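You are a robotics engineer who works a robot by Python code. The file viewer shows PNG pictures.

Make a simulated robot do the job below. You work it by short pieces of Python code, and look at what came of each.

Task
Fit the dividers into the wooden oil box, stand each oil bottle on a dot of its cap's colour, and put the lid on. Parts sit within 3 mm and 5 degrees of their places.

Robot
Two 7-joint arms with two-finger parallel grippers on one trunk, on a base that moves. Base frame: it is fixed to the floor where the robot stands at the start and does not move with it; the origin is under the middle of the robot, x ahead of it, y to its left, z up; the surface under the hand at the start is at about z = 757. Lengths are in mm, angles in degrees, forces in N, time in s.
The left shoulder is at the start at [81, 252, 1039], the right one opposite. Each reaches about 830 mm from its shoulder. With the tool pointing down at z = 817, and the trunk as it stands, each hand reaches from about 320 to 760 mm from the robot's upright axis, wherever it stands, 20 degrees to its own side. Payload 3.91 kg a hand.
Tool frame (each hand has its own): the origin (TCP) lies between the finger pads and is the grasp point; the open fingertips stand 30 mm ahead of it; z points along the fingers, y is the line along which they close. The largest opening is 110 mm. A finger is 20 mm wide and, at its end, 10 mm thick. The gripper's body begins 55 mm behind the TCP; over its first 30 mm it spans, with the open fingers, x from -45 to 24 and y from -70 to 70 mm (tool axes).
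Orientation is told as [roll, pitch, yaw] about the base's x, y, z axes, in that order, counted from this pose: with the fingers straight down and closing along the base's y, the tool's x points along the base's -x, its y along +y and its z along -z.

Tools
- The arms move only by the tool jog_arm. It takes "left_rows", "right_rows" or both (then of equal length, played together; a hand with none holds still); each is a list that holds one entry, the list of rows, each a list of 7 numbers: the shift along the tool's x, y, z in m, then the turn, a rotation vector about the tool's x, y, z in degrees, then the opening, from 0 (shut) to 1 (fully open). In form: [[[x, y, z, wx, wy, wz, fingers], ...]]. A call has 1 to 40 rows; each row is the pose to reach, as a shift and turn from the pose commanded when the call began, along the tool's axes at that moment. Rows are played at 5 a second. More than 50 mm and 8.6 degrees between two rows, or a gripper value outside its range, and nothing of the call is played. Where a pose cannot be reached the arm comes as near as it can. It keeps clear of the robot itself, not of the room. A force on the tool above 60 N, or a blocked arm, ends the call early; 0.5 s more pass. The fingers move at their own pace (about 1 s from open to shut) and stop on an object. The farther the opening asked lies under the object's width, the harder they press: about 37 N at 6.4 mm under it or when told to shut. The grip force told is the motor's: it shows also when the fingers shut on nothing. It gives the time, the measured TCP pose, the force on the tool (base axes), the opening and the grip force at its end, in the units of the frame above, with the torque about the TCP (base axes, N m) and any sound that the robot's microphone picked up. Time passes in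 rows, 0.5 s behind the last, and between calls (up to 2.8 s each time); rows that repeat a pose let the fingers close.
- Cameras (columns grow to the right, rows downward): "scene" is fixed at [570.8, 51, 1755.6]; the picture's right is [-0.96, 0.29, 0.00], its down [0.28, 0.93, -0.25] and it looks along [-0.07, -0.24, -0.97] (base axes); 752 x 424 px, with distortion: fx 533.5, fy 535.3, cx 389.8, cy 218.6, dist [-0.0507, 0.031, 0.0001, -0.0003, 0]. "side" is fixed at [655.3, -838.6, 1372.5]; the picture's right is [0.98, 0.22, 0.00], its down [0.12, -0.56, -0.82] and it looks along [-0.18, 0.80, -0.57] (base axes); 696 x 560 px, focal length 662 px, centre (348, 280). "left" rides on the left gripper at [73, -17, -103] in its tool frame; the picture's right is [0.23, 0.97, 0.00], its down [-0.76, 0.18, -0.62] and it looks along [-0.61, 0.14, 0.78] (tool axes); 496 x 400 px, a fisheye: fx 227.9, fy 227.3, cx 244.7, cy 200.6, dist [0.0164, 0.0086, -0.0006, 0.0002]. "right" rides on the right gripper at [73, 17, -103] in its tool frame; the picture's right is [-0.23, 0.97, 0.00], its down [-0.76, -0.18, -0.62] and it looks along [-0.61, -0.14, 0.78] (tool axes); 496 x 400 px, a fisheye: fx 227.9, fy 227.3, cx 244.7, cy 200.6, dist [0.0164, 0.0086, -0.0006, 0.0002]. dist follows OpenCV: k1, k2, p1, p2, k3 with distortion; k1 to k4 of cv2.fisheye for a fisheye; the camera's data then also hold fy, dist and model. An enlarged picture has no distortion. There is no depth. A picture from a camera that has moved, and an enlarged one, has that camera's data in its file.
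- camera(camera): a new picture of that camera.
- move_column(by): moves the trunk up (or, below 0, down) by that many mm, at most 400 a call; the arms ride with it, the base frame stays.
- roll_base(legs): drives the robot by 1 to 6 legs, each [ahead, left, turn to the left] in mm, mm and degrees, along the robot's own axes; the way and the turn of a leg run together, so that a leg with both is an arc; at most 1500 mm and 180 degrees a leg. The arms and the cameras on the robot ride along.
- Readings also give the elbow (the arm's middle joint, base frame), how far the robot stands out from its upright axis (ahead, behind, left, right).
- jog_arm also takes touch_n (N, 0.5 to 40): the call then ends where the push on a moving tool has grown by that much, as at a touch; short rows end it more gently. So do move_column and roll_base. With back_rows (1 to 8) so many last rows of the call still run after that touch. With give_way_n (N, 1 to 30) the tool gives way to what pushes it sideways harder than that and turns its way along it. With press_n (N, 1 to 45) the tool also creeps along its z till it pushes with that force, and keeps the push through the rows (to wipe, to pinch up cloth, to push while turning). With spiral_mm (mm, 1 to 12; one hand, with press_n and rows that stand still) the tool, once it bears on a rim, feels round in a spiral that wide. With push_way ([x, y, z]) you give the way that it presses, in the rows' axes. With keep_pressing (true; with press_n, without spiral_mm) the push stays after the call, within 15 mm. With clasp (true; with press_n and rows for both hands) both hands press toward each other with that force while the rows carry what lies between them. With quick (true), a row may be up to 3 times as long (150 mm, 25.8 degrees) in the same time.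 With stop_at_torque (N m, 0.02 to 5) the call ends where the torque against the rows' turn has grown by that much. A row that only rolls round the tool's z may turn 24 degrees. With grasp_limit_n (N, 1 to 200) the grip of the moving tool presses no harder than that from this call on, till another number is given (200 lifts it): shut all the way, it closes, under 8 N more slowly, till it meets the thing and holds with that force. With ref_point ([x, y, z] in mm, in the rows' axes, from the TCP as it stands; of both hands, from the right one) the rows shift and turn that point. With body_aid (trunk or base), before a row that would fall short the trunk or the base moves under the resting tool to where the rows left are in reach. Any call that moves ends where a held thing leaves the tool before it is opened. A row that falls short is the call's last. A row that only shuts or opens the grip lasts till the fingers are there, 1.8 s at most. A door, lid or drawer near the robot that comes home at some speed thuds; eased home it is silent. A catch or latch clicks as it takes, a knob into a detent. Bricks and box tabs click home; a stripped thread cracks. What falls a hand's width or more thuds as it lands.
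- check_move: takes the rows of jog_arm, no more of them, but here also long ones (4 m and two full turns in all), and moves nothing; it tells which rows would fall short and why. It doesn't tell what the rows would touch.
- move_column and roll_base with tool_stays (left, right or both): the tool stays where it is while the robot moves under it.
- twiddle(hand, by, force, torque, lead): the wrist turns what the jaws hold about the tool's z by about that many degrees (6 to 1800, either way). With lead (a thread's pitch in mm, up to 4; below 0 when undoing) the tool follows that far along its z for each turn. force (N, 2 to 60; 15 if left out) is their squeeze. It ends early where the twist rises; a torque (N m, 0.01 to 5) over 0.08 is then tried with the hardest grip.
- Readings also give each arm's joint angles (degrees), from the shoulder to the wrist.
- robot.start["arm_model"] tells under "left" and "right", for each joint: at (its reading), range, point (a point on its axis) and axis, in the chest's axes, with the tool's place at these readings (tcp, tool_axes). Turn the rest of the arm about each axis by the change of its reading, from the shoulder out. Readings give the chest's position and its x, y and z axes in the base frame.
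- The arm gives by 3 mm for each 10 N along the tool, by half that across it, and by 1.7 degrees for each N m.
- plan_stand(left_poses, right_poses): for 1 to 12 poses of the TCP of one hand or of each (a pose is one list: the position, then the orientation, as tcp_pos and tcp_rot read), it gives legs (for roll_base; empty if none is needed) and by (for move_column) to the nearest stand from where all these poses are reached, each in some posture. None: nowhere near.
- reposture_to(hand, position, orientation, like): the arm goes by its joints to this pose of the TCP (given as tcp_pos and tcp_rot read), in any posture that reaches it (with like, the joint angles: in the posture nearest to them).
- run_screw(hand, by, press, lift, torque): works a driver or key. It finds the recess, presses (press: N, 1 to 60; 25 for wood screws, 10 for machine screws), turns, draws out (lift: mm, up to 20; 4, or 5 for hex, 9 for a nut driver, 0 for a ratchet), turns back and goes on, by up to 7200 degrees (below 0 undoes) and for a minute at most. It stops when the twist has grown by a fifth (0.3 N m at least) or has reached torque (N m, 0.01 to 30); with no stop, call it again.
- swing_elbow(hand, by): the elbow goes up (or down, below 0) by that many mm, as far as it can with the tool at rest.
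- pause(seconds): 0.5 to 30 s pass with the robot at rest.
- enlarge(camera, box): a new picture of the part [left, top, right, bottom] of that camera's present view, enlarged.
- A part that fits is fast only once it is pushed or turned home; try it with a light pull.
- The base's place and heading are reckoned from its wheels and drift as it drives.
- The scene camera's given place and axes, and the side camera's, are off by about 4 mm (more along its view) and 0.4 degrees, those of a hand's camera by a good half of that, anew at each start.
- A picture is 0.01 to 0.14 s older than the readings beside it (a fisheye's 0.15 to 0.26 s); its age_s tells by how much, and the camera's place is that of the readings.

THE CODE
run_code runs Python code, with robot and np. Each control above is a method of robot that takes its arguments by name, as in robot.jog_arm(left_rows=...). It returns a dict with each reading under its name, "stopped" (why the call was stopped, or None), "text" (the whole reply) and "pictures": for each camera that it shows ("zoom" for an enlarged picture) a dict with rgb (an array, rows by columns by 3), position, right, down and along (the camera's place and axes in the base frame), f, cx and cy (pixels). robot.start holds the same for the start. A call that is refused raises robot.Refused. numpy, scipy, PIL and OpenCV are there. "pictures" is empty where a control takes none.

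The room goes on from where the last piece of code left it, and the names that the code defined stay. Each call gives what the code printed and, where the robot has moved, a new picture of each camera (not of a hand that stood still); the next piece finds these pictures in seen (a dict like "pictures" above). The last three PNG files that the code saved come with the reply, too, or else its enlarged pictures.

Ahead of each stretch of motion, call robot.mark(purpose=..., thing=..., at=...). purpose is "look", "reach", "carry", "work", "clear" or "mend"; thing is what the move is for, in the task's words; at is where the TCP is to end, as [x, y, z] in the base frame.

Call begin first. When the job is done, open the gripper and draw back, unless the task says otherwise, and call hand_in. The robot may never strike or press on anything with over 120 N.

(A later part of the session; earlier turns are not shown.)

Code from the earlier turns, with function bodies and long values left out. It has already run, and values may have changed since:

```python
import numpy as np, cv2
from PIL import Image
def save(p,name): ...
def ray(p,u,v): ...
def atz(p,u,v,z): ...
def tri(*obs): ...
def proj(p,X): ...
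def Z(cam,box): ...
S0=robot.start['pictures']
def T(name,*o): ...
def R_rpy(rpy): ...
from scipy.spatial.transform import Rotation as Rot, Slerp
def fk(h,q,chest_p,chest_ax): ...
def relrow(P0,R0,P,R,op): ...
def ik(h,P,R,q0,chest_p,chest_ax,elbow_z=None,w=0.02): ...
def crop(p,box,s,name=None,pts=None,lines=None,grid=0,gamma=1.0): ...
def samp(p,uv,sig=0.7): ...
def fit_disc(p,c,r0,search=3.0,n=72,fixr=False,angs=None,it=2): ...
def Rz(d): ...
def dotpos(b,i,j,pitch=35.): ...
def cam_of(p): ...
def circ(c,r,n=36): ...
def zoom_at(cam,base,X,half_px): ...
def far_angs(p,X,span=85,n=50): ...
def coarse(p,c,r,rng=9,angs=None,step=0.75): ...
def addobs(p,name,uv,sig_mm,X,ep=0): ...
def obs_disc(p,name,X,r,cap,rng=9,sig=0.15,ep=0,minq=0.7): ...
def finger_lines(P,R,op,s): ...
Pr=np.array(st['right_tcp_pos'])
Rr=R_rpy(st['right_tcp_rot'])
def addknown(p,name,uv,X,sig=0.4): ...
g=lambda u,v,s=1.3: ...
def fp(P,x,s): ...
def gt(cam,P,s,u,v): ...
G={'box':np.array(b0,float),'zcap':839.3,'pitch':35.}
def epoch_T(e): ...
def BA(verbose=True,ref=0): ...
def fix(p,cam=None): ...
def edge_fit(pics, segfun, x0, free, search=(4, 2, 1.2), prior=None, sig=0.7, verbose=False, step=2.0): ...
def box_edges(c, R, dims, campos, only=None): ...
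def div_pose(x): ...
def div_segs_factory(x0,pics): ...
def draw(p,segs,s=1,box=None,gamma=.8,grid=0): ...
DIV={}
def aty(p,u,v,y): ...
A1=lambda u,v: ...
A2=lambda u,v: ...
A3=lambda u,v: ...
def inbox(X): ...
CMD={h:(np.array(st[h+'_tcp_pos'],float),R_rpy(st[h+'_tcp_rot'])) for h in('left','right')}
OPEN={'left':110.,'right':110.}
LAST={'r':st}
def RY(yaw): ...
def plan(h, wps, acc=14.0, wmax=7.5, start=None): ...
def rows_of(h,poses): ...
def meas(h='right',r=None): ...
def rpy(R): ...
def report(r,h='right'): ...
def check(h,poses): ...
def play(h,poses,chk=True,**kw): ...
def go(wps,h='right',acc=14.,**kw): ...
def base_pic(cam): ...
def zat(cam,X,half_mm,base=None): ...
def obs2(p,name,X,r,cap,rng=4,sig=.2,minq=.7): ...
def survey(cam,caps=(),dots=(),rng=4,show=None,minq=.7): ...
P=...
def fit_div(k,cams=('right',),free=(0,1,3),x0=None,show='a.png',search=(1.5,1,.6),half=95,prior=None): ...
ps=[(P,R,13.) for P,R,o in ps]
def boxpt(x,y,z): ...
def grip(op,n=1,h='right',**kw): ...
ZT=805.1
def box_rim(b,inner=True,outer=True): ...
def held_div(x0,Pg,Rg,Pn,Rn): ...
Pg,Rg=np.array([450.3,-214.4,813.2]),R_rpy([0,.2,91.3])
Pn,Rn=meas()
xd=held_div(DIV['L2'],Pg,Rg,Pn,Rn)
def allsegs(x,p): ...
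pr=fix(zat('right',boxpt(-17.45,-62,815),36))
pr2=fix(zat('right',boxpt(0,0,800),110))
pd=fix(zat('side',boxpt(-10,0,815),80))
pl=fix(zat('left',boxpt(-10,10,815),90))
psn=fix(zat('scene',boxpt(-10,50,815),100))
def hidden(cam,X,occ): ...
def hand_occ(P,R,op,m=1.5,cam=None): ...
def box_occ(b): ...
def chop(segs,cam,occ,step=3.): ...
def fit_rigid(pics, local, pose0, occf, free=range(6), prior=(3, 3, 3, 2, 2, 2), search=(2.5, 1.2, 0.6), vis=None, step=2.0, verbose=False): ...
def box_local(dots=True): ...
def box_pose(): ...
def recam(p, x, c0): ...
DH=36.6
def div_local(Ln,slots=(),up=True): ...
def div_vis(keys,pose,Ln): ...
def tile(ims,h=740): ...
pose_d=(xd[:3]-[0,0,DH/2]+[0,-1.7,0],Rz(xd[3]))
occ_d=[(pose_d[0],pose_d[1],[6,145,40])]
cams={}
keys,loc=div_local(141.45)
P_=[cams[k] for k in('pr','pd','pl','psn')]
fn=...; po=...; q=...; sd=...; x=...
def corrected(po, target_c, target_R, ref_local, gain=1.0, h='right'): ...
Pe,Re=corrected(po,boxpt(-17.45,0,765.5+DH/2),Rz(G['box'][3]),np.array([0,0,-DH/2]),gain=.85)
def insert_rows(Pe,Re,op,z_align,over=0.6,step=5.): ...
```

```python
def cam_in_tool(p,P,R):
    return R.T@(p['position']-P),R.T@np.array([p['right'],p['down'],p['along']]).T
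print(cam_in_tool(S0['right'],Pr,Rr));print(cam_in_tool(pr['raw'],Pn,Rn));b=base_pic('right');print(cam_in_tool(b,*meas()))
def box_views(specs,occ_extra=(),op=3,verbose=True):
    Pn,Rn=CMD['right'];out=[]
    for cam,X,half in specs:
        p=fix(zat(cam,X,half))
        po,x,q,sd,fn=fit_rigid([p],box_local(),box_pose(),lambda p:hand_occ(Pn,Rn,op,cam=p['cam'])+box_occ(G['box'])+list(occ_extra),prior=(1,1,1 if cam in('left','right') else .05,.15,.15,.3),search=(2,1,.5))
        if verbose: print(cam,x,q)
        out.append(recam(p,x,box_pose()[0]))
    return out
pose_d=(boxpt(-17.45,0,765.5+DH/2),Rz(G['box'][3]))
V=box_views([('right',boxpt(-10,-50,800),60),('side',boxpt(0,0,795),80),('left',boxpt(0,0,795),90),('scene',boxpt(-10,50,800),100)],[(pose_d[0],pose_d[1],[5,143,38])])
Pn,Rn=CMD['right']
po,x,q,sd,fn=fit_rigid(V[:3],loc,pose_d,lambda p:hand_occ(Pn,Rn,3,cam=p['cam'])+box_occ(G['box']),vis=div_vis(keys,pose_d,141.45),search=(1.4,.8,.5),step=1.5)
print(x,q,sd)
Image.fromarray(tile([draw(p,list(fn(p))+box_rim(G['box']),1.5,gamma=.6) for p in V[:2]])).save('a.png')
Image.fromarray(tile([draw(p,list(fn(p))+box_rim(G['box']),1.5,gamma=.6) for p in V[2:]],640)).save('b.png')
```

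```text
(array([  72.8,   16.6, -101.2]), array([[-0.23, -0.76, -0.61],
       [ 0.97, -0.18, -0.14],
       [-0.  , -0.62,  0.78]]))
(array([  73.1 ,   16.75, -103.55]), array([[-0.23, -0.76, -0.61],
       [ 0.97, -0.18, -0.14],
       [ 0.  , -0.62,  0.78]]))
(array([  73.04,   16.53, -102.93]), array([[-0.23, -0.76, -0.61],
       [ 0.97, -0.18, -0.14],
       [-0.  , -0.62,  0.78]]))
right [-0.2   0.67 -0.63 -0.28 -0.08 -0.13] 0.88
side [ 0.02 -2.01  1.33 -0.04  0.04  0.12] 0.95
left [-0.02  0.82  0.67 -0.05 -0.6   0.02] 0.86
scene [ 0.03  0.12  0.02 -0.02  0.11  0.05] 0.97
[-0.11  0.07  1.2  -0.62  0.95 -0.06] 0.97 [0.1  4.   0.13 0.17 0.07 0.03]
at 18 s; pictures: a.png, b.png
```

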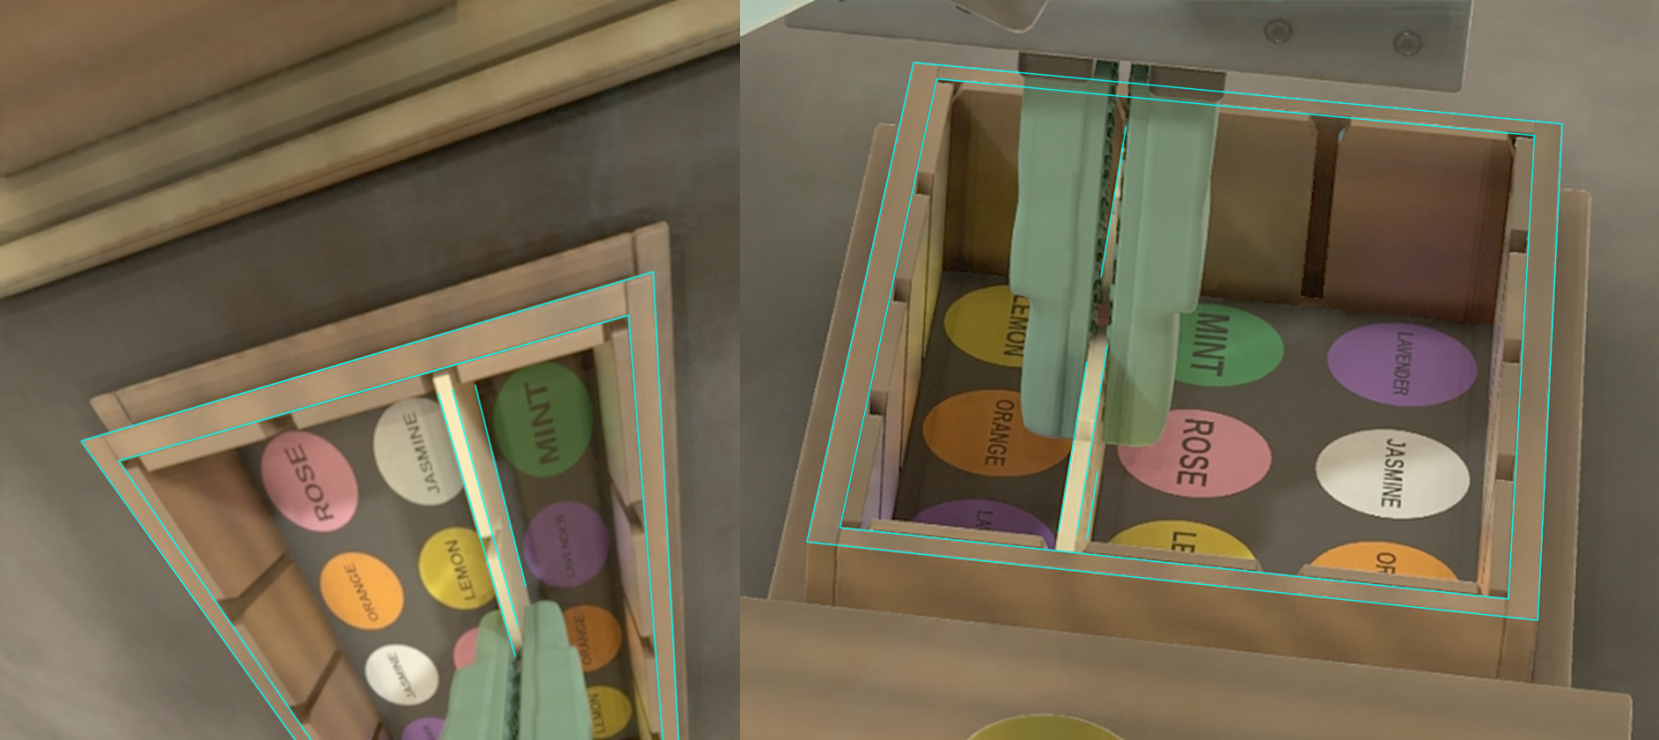

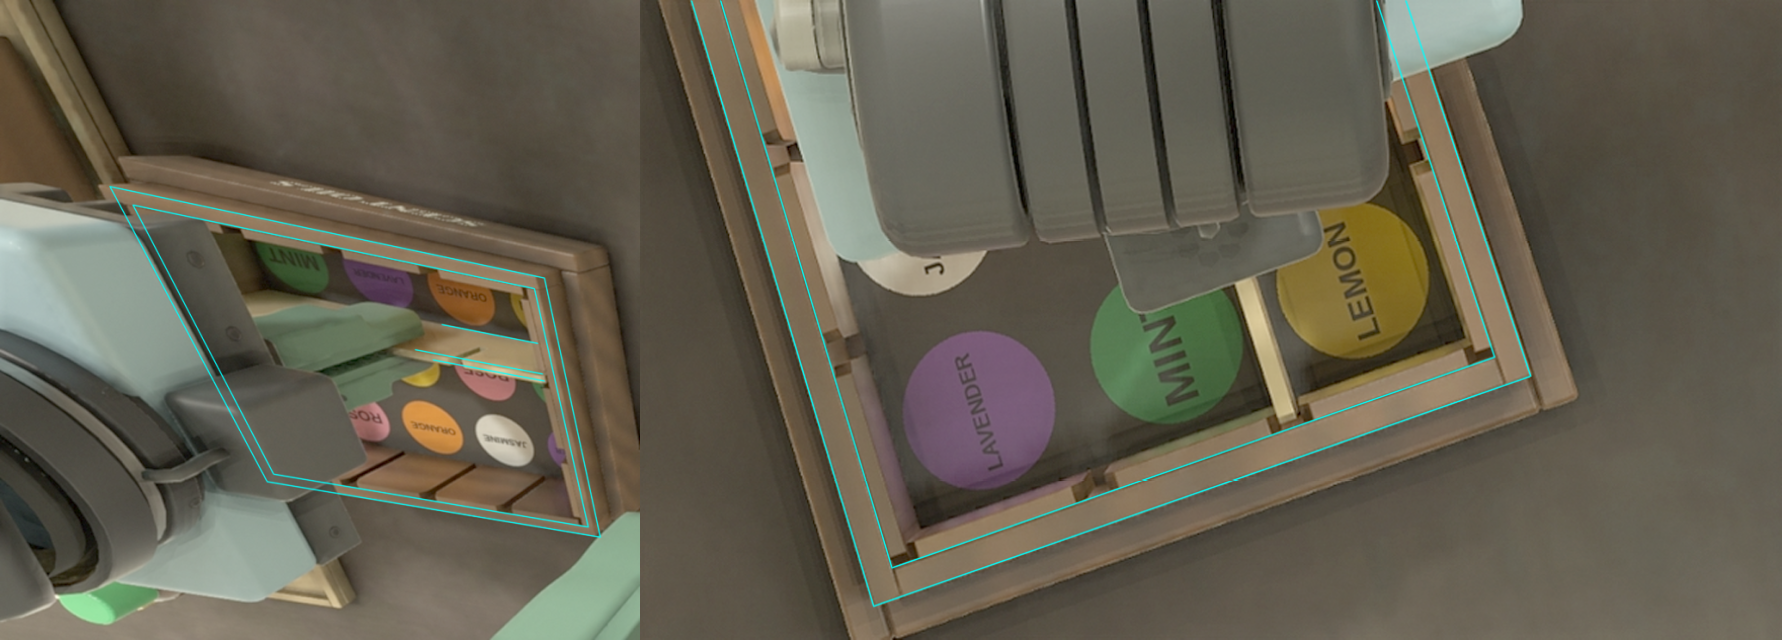

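```python
CT=cam_in_tool(fix(S0['right']),Pr,Rr);print(CT)
fix0=fix
def fix(p,cam=None):
    c=cam or cam_of(p)
    if c=='right' and p.get('ep',0)>=1:
        P,R=p.setdefault('hand',CMD['right']);q=dict(p);Rc=R@CT[1]
        q.update(position=P+R@CT[0],right=Rc[:,0],down=Rc[:,1],along=Rc[:,2],cam=c,raw=p);return q
    return fix0(p,cam)
V=box_views([('right',boxpt(0,-20,800),90)],[(pose_d[0],pose_d[1],[5,143,38])])
def release_and(op,wps,wait=2,acc=10.):
    P,R=CMD['right'];OPEN['right']=op
    return [(P,R,op)]*wait+plan('right',wps,acc)
P,R=CMD['right'];d=DIV['L1']
robot.mark(purpose='clear',thing='near long divider',at=[float(P[0]),float(P[1]),850])
ps=release_and(13,[dict(p=[P[0],P[1],900],r=35,v=35),dict(p=[d[0],d[1],900],yaw=90+d[3],r=35),dict(p=[d[0],d[1],814],v=22)],wait=1)
print(len(ps),check('right',ps))
def play_split(ps,k,m1,m2,**kw):
    robot.mark(**m1);play('right',ps[:k],chk=False);robot.mark(**m2);return play('right',ps[k:],chk=False,**kw)
r=play_split(ps,1,dict(purpose='clear',thing='near long divider',at=P.round(1).tolist()),dict(purpose='reach',thing='far long divider',at=[round(d[0],1),round(d[1],1),814]))
```

```text
Traceback (most recent call last):
  File "code31", line 2, in <module>
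    CT=cam_in_tool(fix(S0['right']),Pr,Rr);print(CT)
                   ~~~^^^^^^^^^^^^^
  File "code18", line 4, in fix
    c=cam or cam_of(p);q=dict(p);cal=CAL[c]
             ~~~~~~^^^
  File "code12", line 36, in cam_of
    return p['cam']
           ~^^^^^^^
KeyError: 'cam'
at 18 s; pictures: none, as the robot has not moved
```

```python
CT=cam_in_tool(fix(S0['right'],'right'),Pr,Rr);print(CT)
fix0=fix
def fix(p,cam=None):
    c=cam or cam_of(p)
    if c=='right' and p.get('ep',0)>=1:
        P,R=p.setdefault('hand',CMD['right']);q=dict(p);Rc=R@CT[1]
        q.update(position=P+R@CT[0],right=Rc[:,0],down=Rc[:,1],along=Rc[:,2],cam=c,raw=p);return q
    return fix0(p,cam)
V=box_views([('right',boxpt(0,-20,800),90)],[(pose_d[0],pose_d[1],[5,143,38])])
def L(P): return [round(float(v),1) for v in P]
def release(op,thing):
    robot.mark(purpose='clear',thing=thing,at=L(CMD['right'][0]));return play('right',grip(op,1),chk=False)
P,R=CMD['right'];d=DIV['L1']
OPEN['right']=13
ps=plan('right',[dict(p=[P[0],P[1],902],r=35,v=35),dict(p=[d[0],d[1],902],yaw=90+d[3],r=35),dict(p=[d[0],d[1],814],v=22)],acc=10)
t=check('right',ps);print(len(ps),t)
if t.startswith('every'):
    r=release(13,'near long divider')
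    robot.mark(purpose='reach',thing='far long divider',at=L(ps[-1][0]));r=play('right',ps)
```

```text
(array([  73.71,   19.56, -105.45]), array([[-0.23, -0.76, -0.61],
       [ 0.97, -0.17, -0.14],
       [ 0.  , -0.62,  0.78]]))
right [ 0.63 -0.3  -3.29 -0.17 -0.12  0.11] 0.83
17 every row is in reach
t 18.6 stop: None | pos [587.6  19.6 810.8] rot [0.2, -0.2, 91.7] | meas-cmd [ 0.28  0.02 -1.47] [-0.27 -0.06 -0.13] 
   F [-0.1, -0.2, -0.8] M [-0.03, -0.03, 0.03] open 13.5 grip 0.2 q [123.6, 9.0, -97.8, 89.1, 90.9, -82.1, -11.8] base [88.8, -3.3, -0.1] chest [156.0, 0.2, 1056.5]
t 22.6 stop: None | pos [ 767.4 -227.4  813.1] rot [0.0, -0.2, 91.6] | meas-cmd [ 0.39 -0.23 -0.9 ] [0.2  0.01 0.01] 
   F [0.3, 0.3, -0.8] M [-0.02, 0.02, -0.03] open 13.5 grip 0.0 q [122.4, 23.6, -96.5, 54.7, 93.4, -83.8, -60.9] base [88.8, -3.3, -0.1] chest [155.8, 0.1, 1053.9]
at 23 s; pictures: scene, right, side, 264_zoom.png
```

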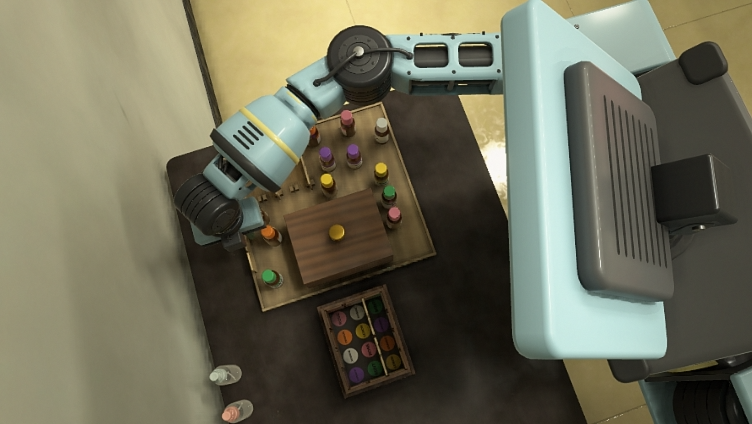

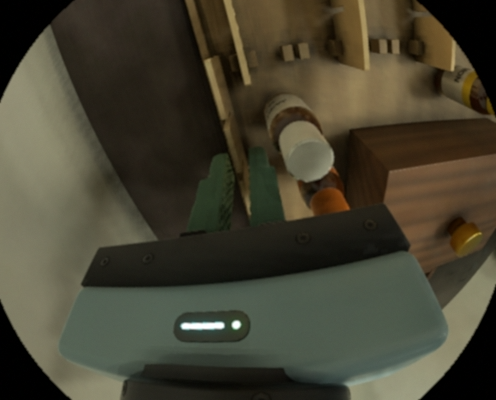

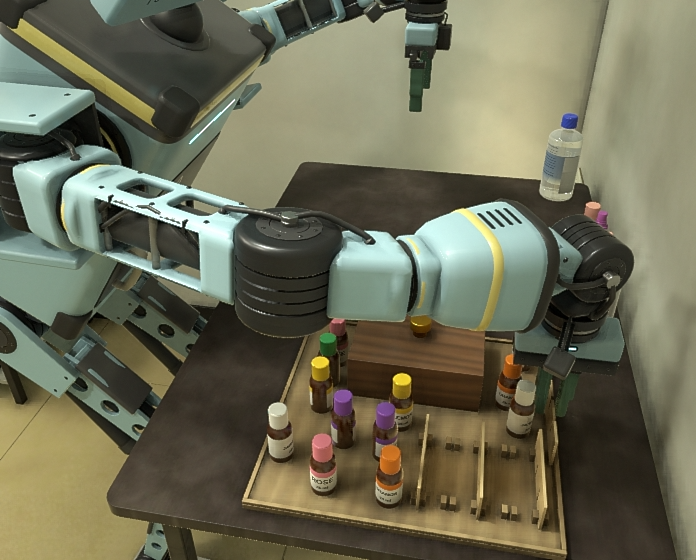

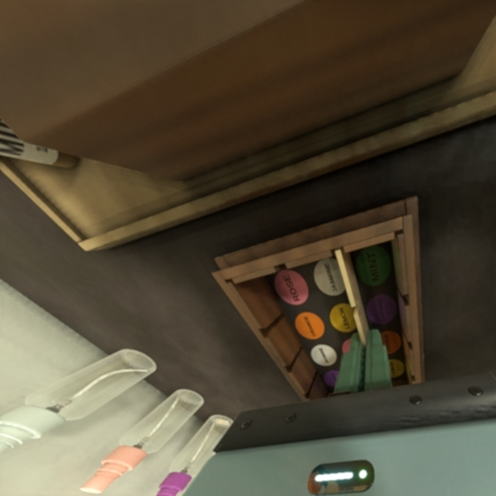

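```python
def refit_box(occ=(),dots=True):
    pics=[fix(zat('scene',boxpt(0,0,795),170)),fix(zat('side',boxpt(0,0,795),85))]
    po,x,q,sd,fn=fit_rigid(pics,box_local(dots),box_pose(),lambda p:box_occ(G['box'])+list(occ)+hand_occ(*CMD['right'],OPEN['right']),free=(0,1,5),search=(2,1,.5))
    print('box shift',x[[0,1,5]],q);return x,pics
x,pics=refit_box([(pose_d[0],pose_d[1],[5,143,38])])
Image.fromarray(tile([draw(p,box_rim(G['box']),1.5,gamma=.6) for p in pics],600)).save('a.png')
def carry_div(name,T_,yaw,zup=918,zmid=None):
    P,R=CMD['right']
    robot.mark(purpose='reach',thing=name,at=L(P))
    r=play('right',grip(0,2),chk=False)
    assert 0.5<r['right_opening']<4.5
    robot.mark(purpose='carry',thing=name,at=L(T_))
    return go([dict(p=[P[0],P[1],zup],r=22,v=35),dict(p=[T_[0],T_[1],zup],yaw=yaw,r=30),dict(p=T_,v=25)],acc=10)
r=carry_div('far long divider',boxpt(17.45,0,862),90+G['box'][3]+.2)
```

```text
box shift [ 0.12 -0.01  0.12] 0.91
t 23.4 stop: None | pos [ 767.5 -227.4  813. ] rot [0.0, -0.2, 91.6] | meas-cmd [ 0.49 -0.23 -1.  ] [0.2  0.01 0.01] 
   F [0.2, -0.5, -0.2] M [0.01, -0.03, 0.04] open 2.5 grip 36.4 q [122.4, 23.6, -96.5, 54.7, 93.4, -83.8, -60.9] base [88.8, -3.3, -0.1] chest [155.9, 0.1, 1053.9]
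t 26.8 stop: None | pos [621.8  19.9 861.2] rot [0.1, 0.0, 91.6] | meas-cmd [-0.22 -0.85 -0.8 ] [-0.    0.1  -0.08] 
   F [-0.7, 0.1, -0.1] M [0.01, 0.01, -0.01] open 2.5 grip 37.0 q [126.0, 7.2, -94.0, 80.9, 93.5, -87.0, -18.2] base [88.8, -3.3, -0.1] chest [156.0, 0.4, 1060.9]
at 27 s; pictures: scene, right, side, a.png
```

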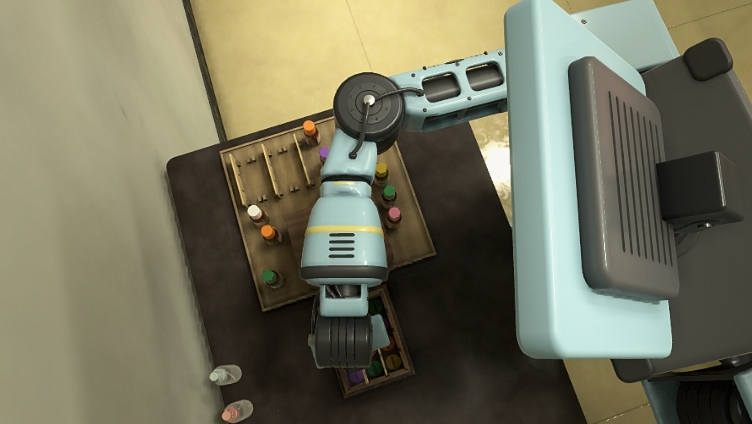

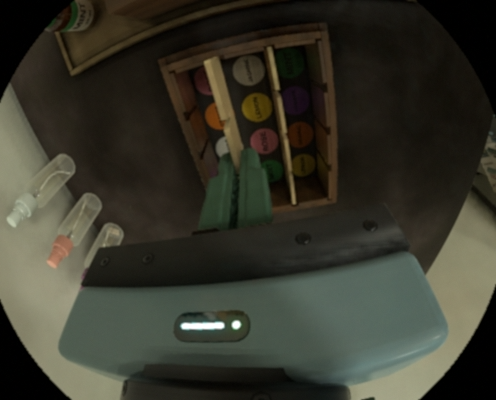

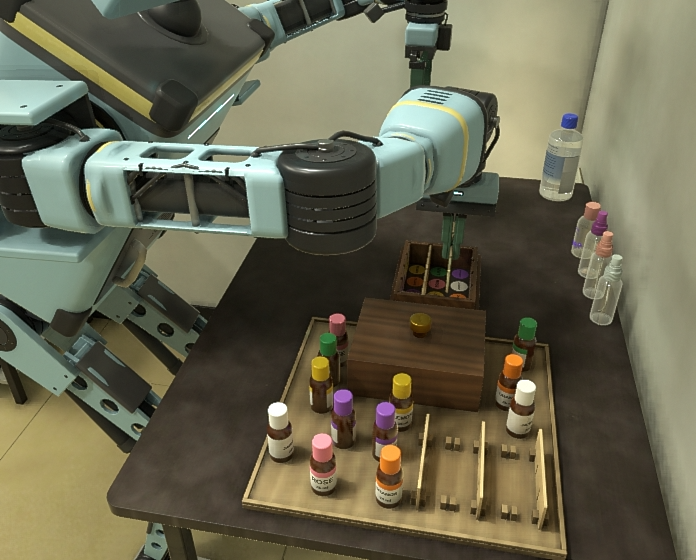

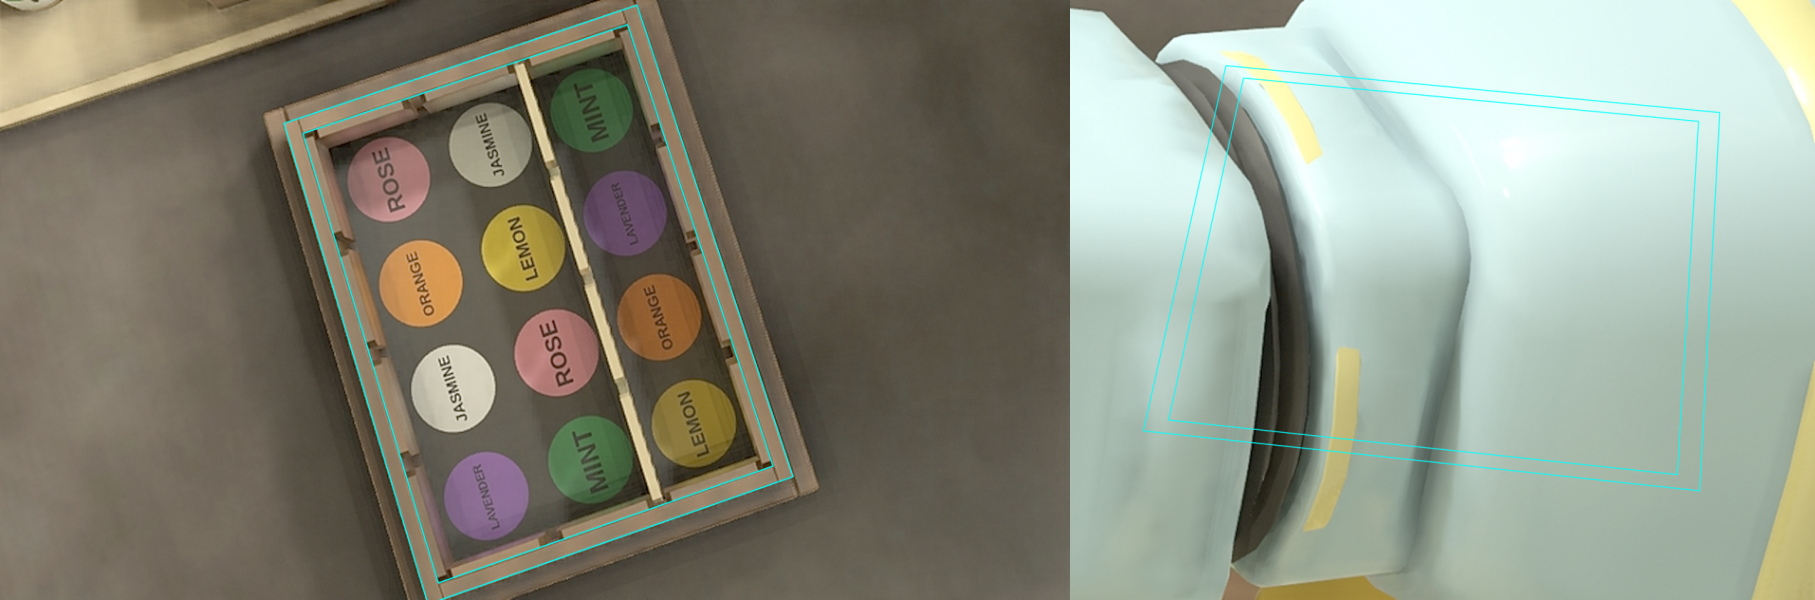

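```python
G['box'][3]+=0.1;G['box'][0]+=.1
SEATED=[(boxpt(-17.45,0,765.5+DH/2),Rz(G['box'][3]),[5,143,38])]
def measure_held(Ln,specs,use=None,dz=802.9-814-DH/2,off=(0,0,0)):
    Pn,Rn=CMD['right']
    Rd=Rn@np.array([[0,-1,0],[1,0,0],[0,0,-1.]]).T@np.eye(3)
    Rd=np.stack([-Rn[:,1],-Rn[:,0],-Rn[:,2]],1)
    if np.linalg.det(Rd)<0: Rd[:,0]*=-1
    pd_=(Pn+[0,0,dz]+np.array(off),Rd)
    V=box_views(specs,SEATED+[(pd_[0],pd_[1],[6,Ln+3,40])])
    keys,loc=div_local(Ln);U=V if use is None else [V[i] for i in use]
    po,x,q,sd,fn=fit_rigid(U,loc,pd_,lambda p:hand_occ(Pn,Rn,3,cam=p['cam']),vis=div_vis(keys,pd_,Ln),search=(2,1,.5),step=1.5,verbose=True)
    print('div',x,q,sd);print('centre in box',inbox(po[0]),'rot',np.degrees(Rot.from_matrix(Rz(-G['box'][3])@po[1]).as_rotvec()))
    for s in(-1,1): print('bottom corner',inbox(po[0]+po[1]@[0,s*Ln/2,-DH/2]))
    Image.fromarray(tile([draw(p,list(fn(p))+box_rim(G['box']),1.5,gamma=.6) for p in V[:2]])).save('a.png')
    if len(V)>2: Image.fromarray(tile([draw(p,list(fn(p))+box_rim(G['box']),1.5,gamma=.6) for p in V[2:]],640)).save('b.png')
    return po,V
po,V=measure_held(141.45,[('right',boxpt(12,-58,815),42),('side',boxpt(5,0,815),80),('left',boxpt(0,10,815),90)])
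```

```text
right [ 0.1  -0.01 -1.19  0.07  0.2   0.08] 0.96
side [-0.03 -2.61  1.73 -0.05  0.02 -0.  ] 0.96
left [ 0.49 -0.4   0.25 -0.36 -0.74 -0.13] 0.8
0 [(0, 3, 0.18), (1, 3, 0.1), (2, 41, -0.03), (3, 30, -0.05), (4, 28, -0.05), (5, 24, -0.08), (6, 24, 0.24)]
1 [(0, 3, -0.12), (1, 3, -0.07), (2, 44, 0.13), (3, 36, -0.12), (4, 56, -0.05), (5, 38, -0.18), (6, 24, 0.22), (7, 24, -0.05)]
2 [(0, 1, -0.45), (1, 2, 0.02), (2, 14, 0.04), (3, 47, -0.03), (4, 23, 0.09), (5, 13, 0.01), (6, 24, -0.14), (7, 24, -0.07)]
div [-0.29 -0.91  2.16  0.01  0.04 -0.04] 0.95 [0.02 0.04 0.06 0.06 0.05 0.02]
centre in box [ 17.03  -0.93 834.76] rot [0.02 0.04 0.06]
bottom corner [ 17.1  -71.65 816.44]
bottom corner [ 16.94  69.8  816.47]
at 27 s; pictures: a.png, b.png
```

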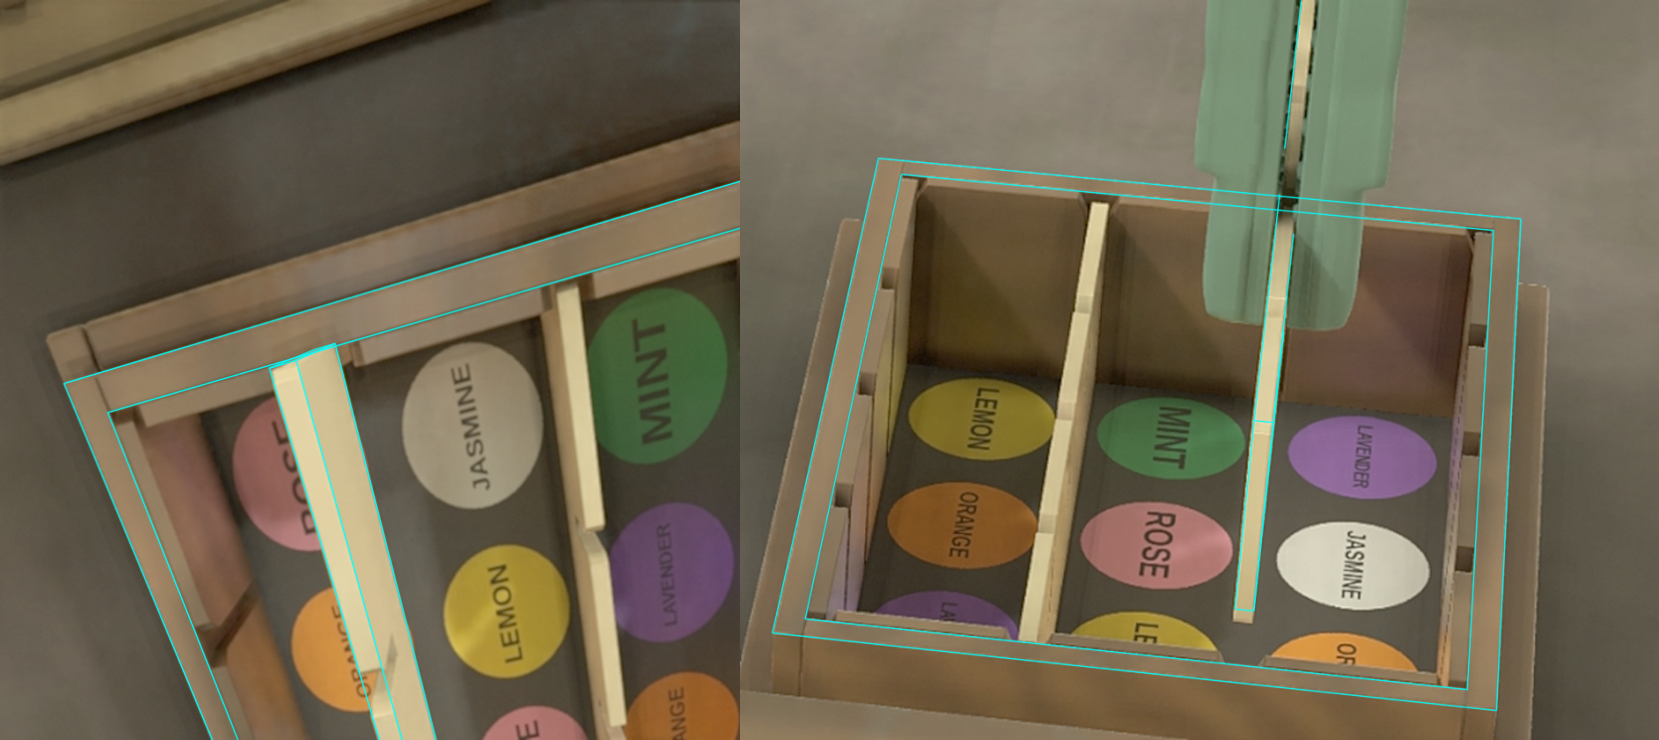

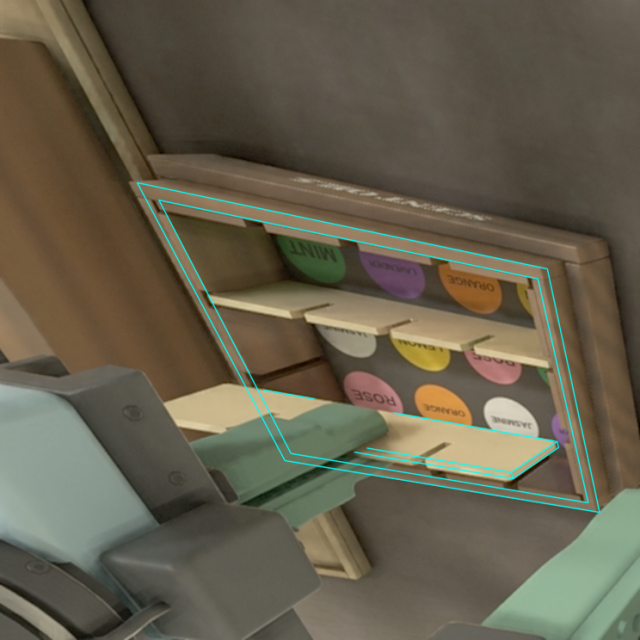

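```python
po=(po[0]+[0,0.05,-2.2],po[1])
Pe,Re=corrected(po,boxpt(17.45,0,765.5+DH/2),Rz(G['box'][3]),np.array([0,0,-DH/2]),gain=0)
print(Pe,rpy(Re))
robot.mark(purpose='carry',thing='far long divider into its grooves',at=L(Pe))
r=play('right',insert_rows(Pe,Re,0,857),touch_n=4)
```

```text
[622.43  21.63 813.24] [ 0.    0.   91.68]
t 29.9 stop: stopped in row 12 (right hand): the force on the tool changed by as much as was asked; the commanded pose now lies on the row's line, as far along as the tool got | pos [623.3  23.4 813.6] rot [0.0, 0.0, 91.6] | meas-cmd [0.87 1.77 0.96] [ 0.    0.   -0.08] 
   F [-0.5, -0.6, 0.0] M [0.08, 0.01, 0.01] open 2.5 grip 36.7 q [121.4, 6.6, -96.0, 79.6, 89.6, -83.7, -18.5] base [88.8, -3.3, -0.1] chest [155.9, 0.4, 1060.9]
at 30 s; pictures: scene, right, side
```

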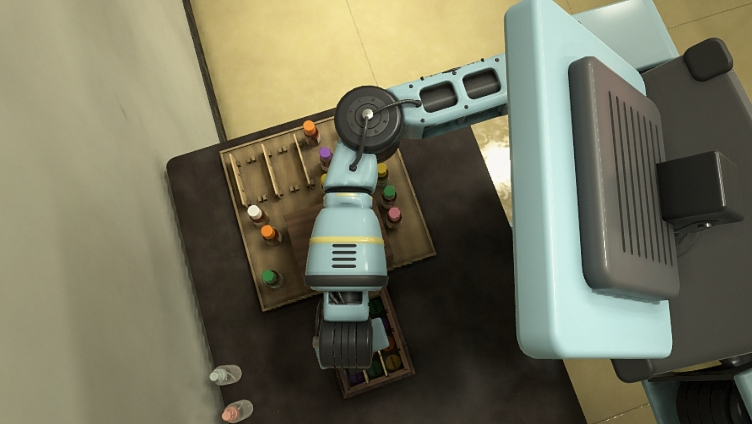

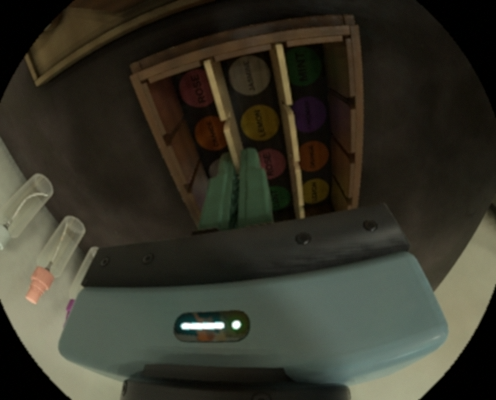

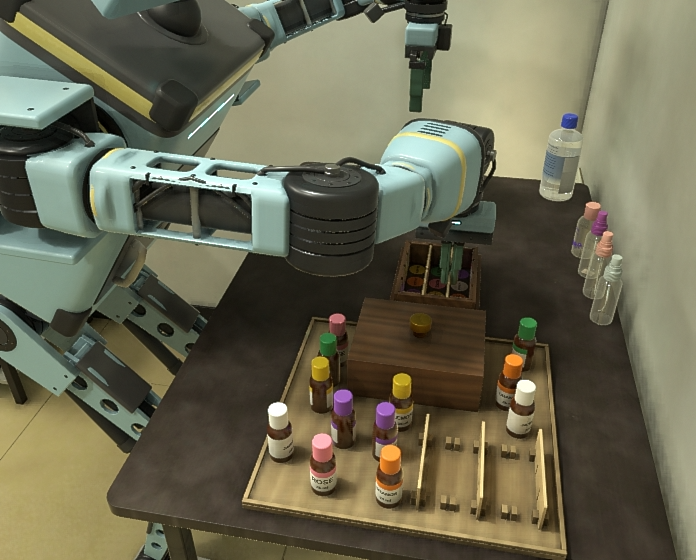

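```python
CMD['right']=(np.array([Pe[0],Pe[1],813.4]),Re)
def play(h,poses,chk=True,**kw):
    assert len(poses)<=40,len(poses)
    if chk:
        t=check(h,poses)
        if not t.startswith('every row is in reach'): raise RuntimeError(t)
    prev=CMD[h]
    r=robot.jog_arm(**{h+'_rows':[rows_of(h,poses)]},**kw);LAST['r']=r
    CMD[h]=(np.array(poses[-1][0],float),poses[-1][1]);OPEN[h]=poses[-1][2]
    report(r,h)
    if r['stopped']:
        import re
        m=re.search(r'row (\d+)',r['stopped']);Pm,Rm=meas(h,r)
        if m and 'row\'s line' in r['stopped']:
            k=min(int(m.group(1)),len(poses));pp=[prev]+[(p[0],p[1]) for p in poses];best=None
            for j in range(max(1,k-2),k+1):
                a,b=pp[j-1][0],pp[j][0];t=np.clip((Pm-a)@(b-a)/max((b-a)@(b-a),1e-9),0,1);X=a+(b-a)*t;e=np.linalg.norm(X-Pm)
                if best is None or e<best[0]: best=(e,X,pp[j][1])
            CMD[h]=best[1:]
        else: CMD[h]=(Pm,Rm)
        print('   CMD now',CMD[h][0])
    return r
def to_div(k,prev,name,ztr=902):
    P,R=CMD['right'];d=DIV[k];o=OPEN['right'];OPEN['right']=13
    ps=plan('right',[dict(p=[P[0],P[1],ztr],r=35,v=35),dict(p=[d[0],d[1],ztr],yaw=90+d[3],r=35),dict(p=[d[0],d[1],814],v=22)],acc=10);OPEN['right']=o
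    t=check('right',ps);print(len(ps),t);assert t.startswith('every')
    release(13,prev)
    robot.mark(purpose='reach',thing=name,at=L(ps[-1][0]));return play('right',ps)
r=to_div('S1','far long divider','first short divider')
SEATED.append((boxpt(17.45,0,765.5+DH/2),Rz(G['box'][3]),[5,143,38]))
def refit_box(dots=True,cams=('scene',)):
    pics=[fix(zat(c,boxpt(0,0,795),170 if c=='scene' else 85)) for c in cams]
    po,x,q,sd,fn=fit_rigid(pics,box_local(dots),box_pose(),lambda p:box_occ(G['box'])+SEATED+hand_occ(*CMD['right'],OPEN['right']),free=(0,1,5),search=(2,1,.5))
    print('box shift',x[[0,1,5]],q);return x,pics
x,pics=refit_box()
Image.fromarray(tile([draw(pics[0],box_rim(G['box']),2,gamma=.6,box=[150,0,620,424]),crop(zat('right',CMD['right'][0]+[0,-25,-15],60),[0,0,496,496],1.5,gamma=.7)],800)).save('a.png')
```

```text
18 every row is in reach
t 30.5 stop: None | pos [621.6  23.  814.6] rot [0.0, 0.0, 91.6] | meas-cmd [-0.83  1.37  1.2 ] [ 0.    0.   -0.08] 
   F [0.3, -0.4, 0.1] M [-0.02, -0.01, -0.03] open 13.3 grip 0.1 q [121.4, 6.6, -95.9, 79.9, 89.6, -83.7, -18.3] base [88.8, -3.3, -0.1] chest [155.9, 0.5, 1060.9]
t 34.5 stop: None | pos [ 624.3 -336.   813.3] rot [0.0, 0.0, 91.6] | meas-cmd [-1.27  0.08 -0.7 ] [0.   0.   0.16] 
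   F [0.2, 0.5, 0.8] M [0.0, -0.02, 0.01] open 13.3 grip 0.1 q [121.7, 57.5, -95.3, 99.0, 88.2, -83.8, -50.0] base [88.8, -3.3, -0.1] chest [155.9, 0.5, 1057.9]
box shift [0.45 0.26 0.04] 0.93
at 35 s; pictures: scene, right, side, a.png
```

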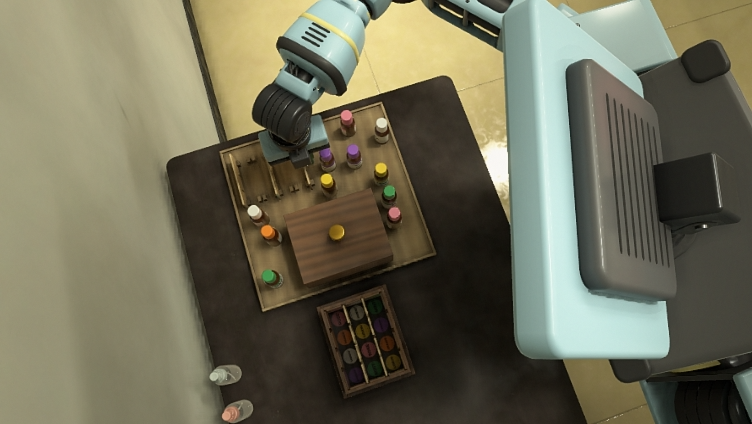

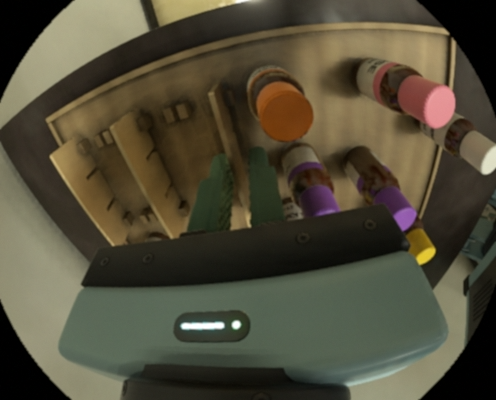

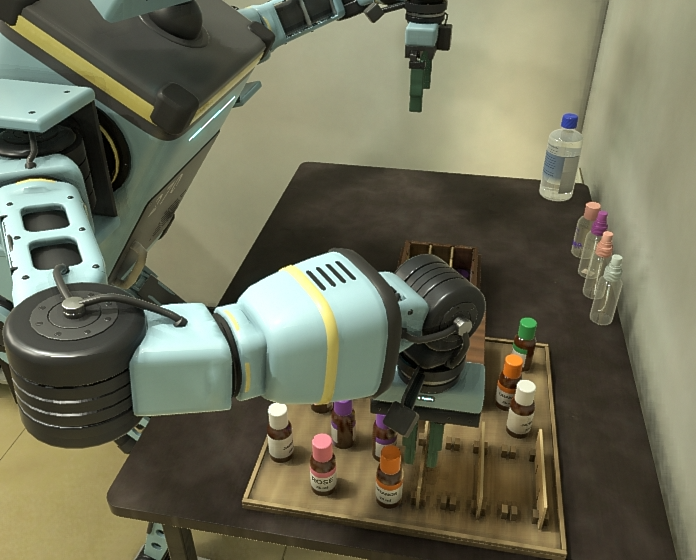

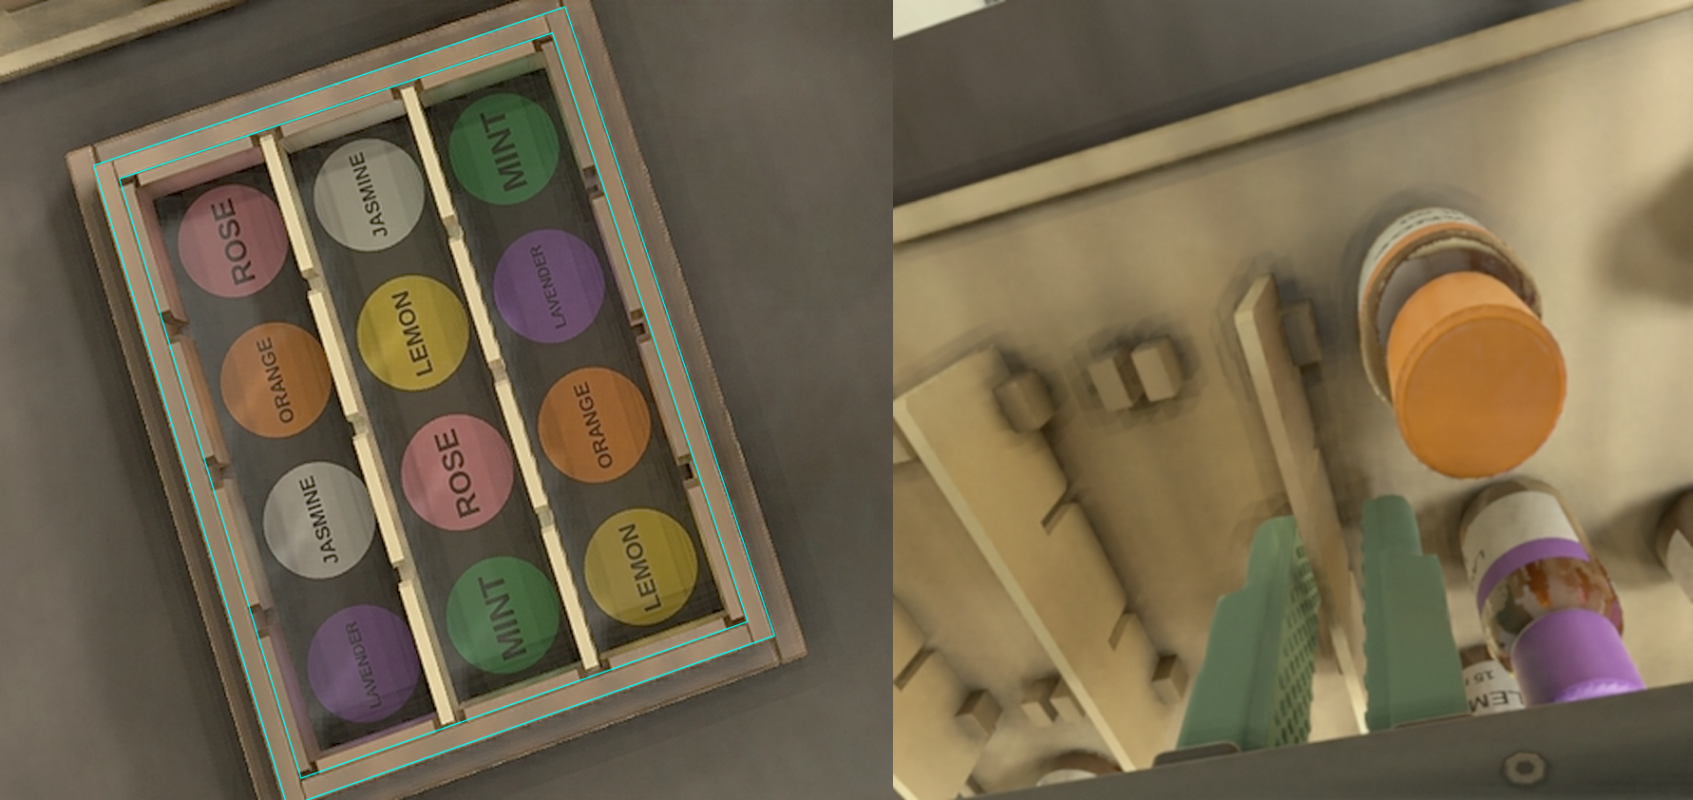

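```python
def upd_box(x):
    G['box'][0]+=x[0];G['box'][1]+=x[1];G['box'][3]+=x[5]
upd_box(x);print(G['box'])
r=carry_div('first short divider',boxpt(0,34.9,862),G['box'][3]+.1)
po,V=measure_held(106.5,[('right',boxpt(-35,30,815),48),('side',boxpt(0,20,820),80),('scene',boxpt(0,30,815),110)],use=[0,1])
```

```text
[605.13  20.55 765.77   1.63]
t 35.3 stop: None | pos [ 624.7 -336.   813.5] rot [0.0, 0.0, 91.6] | meas-cmd [-0.87  0.08 -0.5 ] [0.   0.   0.16] 
   F [2.2, -0.4, 0.5] M [0.0, -0.03, -0.02] open 1.9 grip 36.8 q [121.7, 57.5, -95.2, 99.0, 88.2, -83.7, -49.9] base [88.8, -3.3, -0.1] chest [155.9, 0.4, 1057.9]
t 40.0 stop: None | pos [603.8  56.3 862.4] rot [-0.1, -0.3, 2.0] | meas-cmd [-0.34  0.86  0.4 ] [-0.09 -0.3   0.27] 
   F [-0.9, 0.3, 0.9] M [0.01, 0.01, 0.04] open 1.9 grip 37.1 q [126.6, 2.1, -95.7, 79.3, 94.7, -85.3, 74.8] base [88.8, -3.3, -0.1] chest [155.9, -0.4, 1064.3]
right [-1.08 -0.53 -2.38  0.04  0.16 -0.18] 0.98
side [-0.03 -2.34  1.66 -0.18 -0.01 -0.  ] 0.95
scene [-0.11 -0.    0.   -0.    0.   -0.03] 0.98
0 [(0, 3, 0.26), (1, 3, 0.25), (2, 32, -0.01), (3, 26, -0.06), (4, 32, -0.02), (5, 24, 0.09), (6, 24, 0.08)]
1 [(0, 2, 0.3), (1, 3, -0.4), (2, 26, 0.01), (3, 26, 0.03), (4, 37, -0.11), (5, 26, -0.09), (6, 26, 0.05), (7, 24, 0.05), (8, 24, 0.32)]
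div [-0.24  0.05  0.32  0.46 -0.19 -0.11] 0.9 [0.04 0.06 0.04 0.07 0.07 0.09]
centre in box [ -0.24  34.96 832.92] rot [  0.52   0.2  -90.01]
bottom corner [-53.42  35.12 814.43]
bottom corner [ 53.08  35.09 814.8 ]
at 40 s; pictures: scene, right, side, a.png, b.png
```

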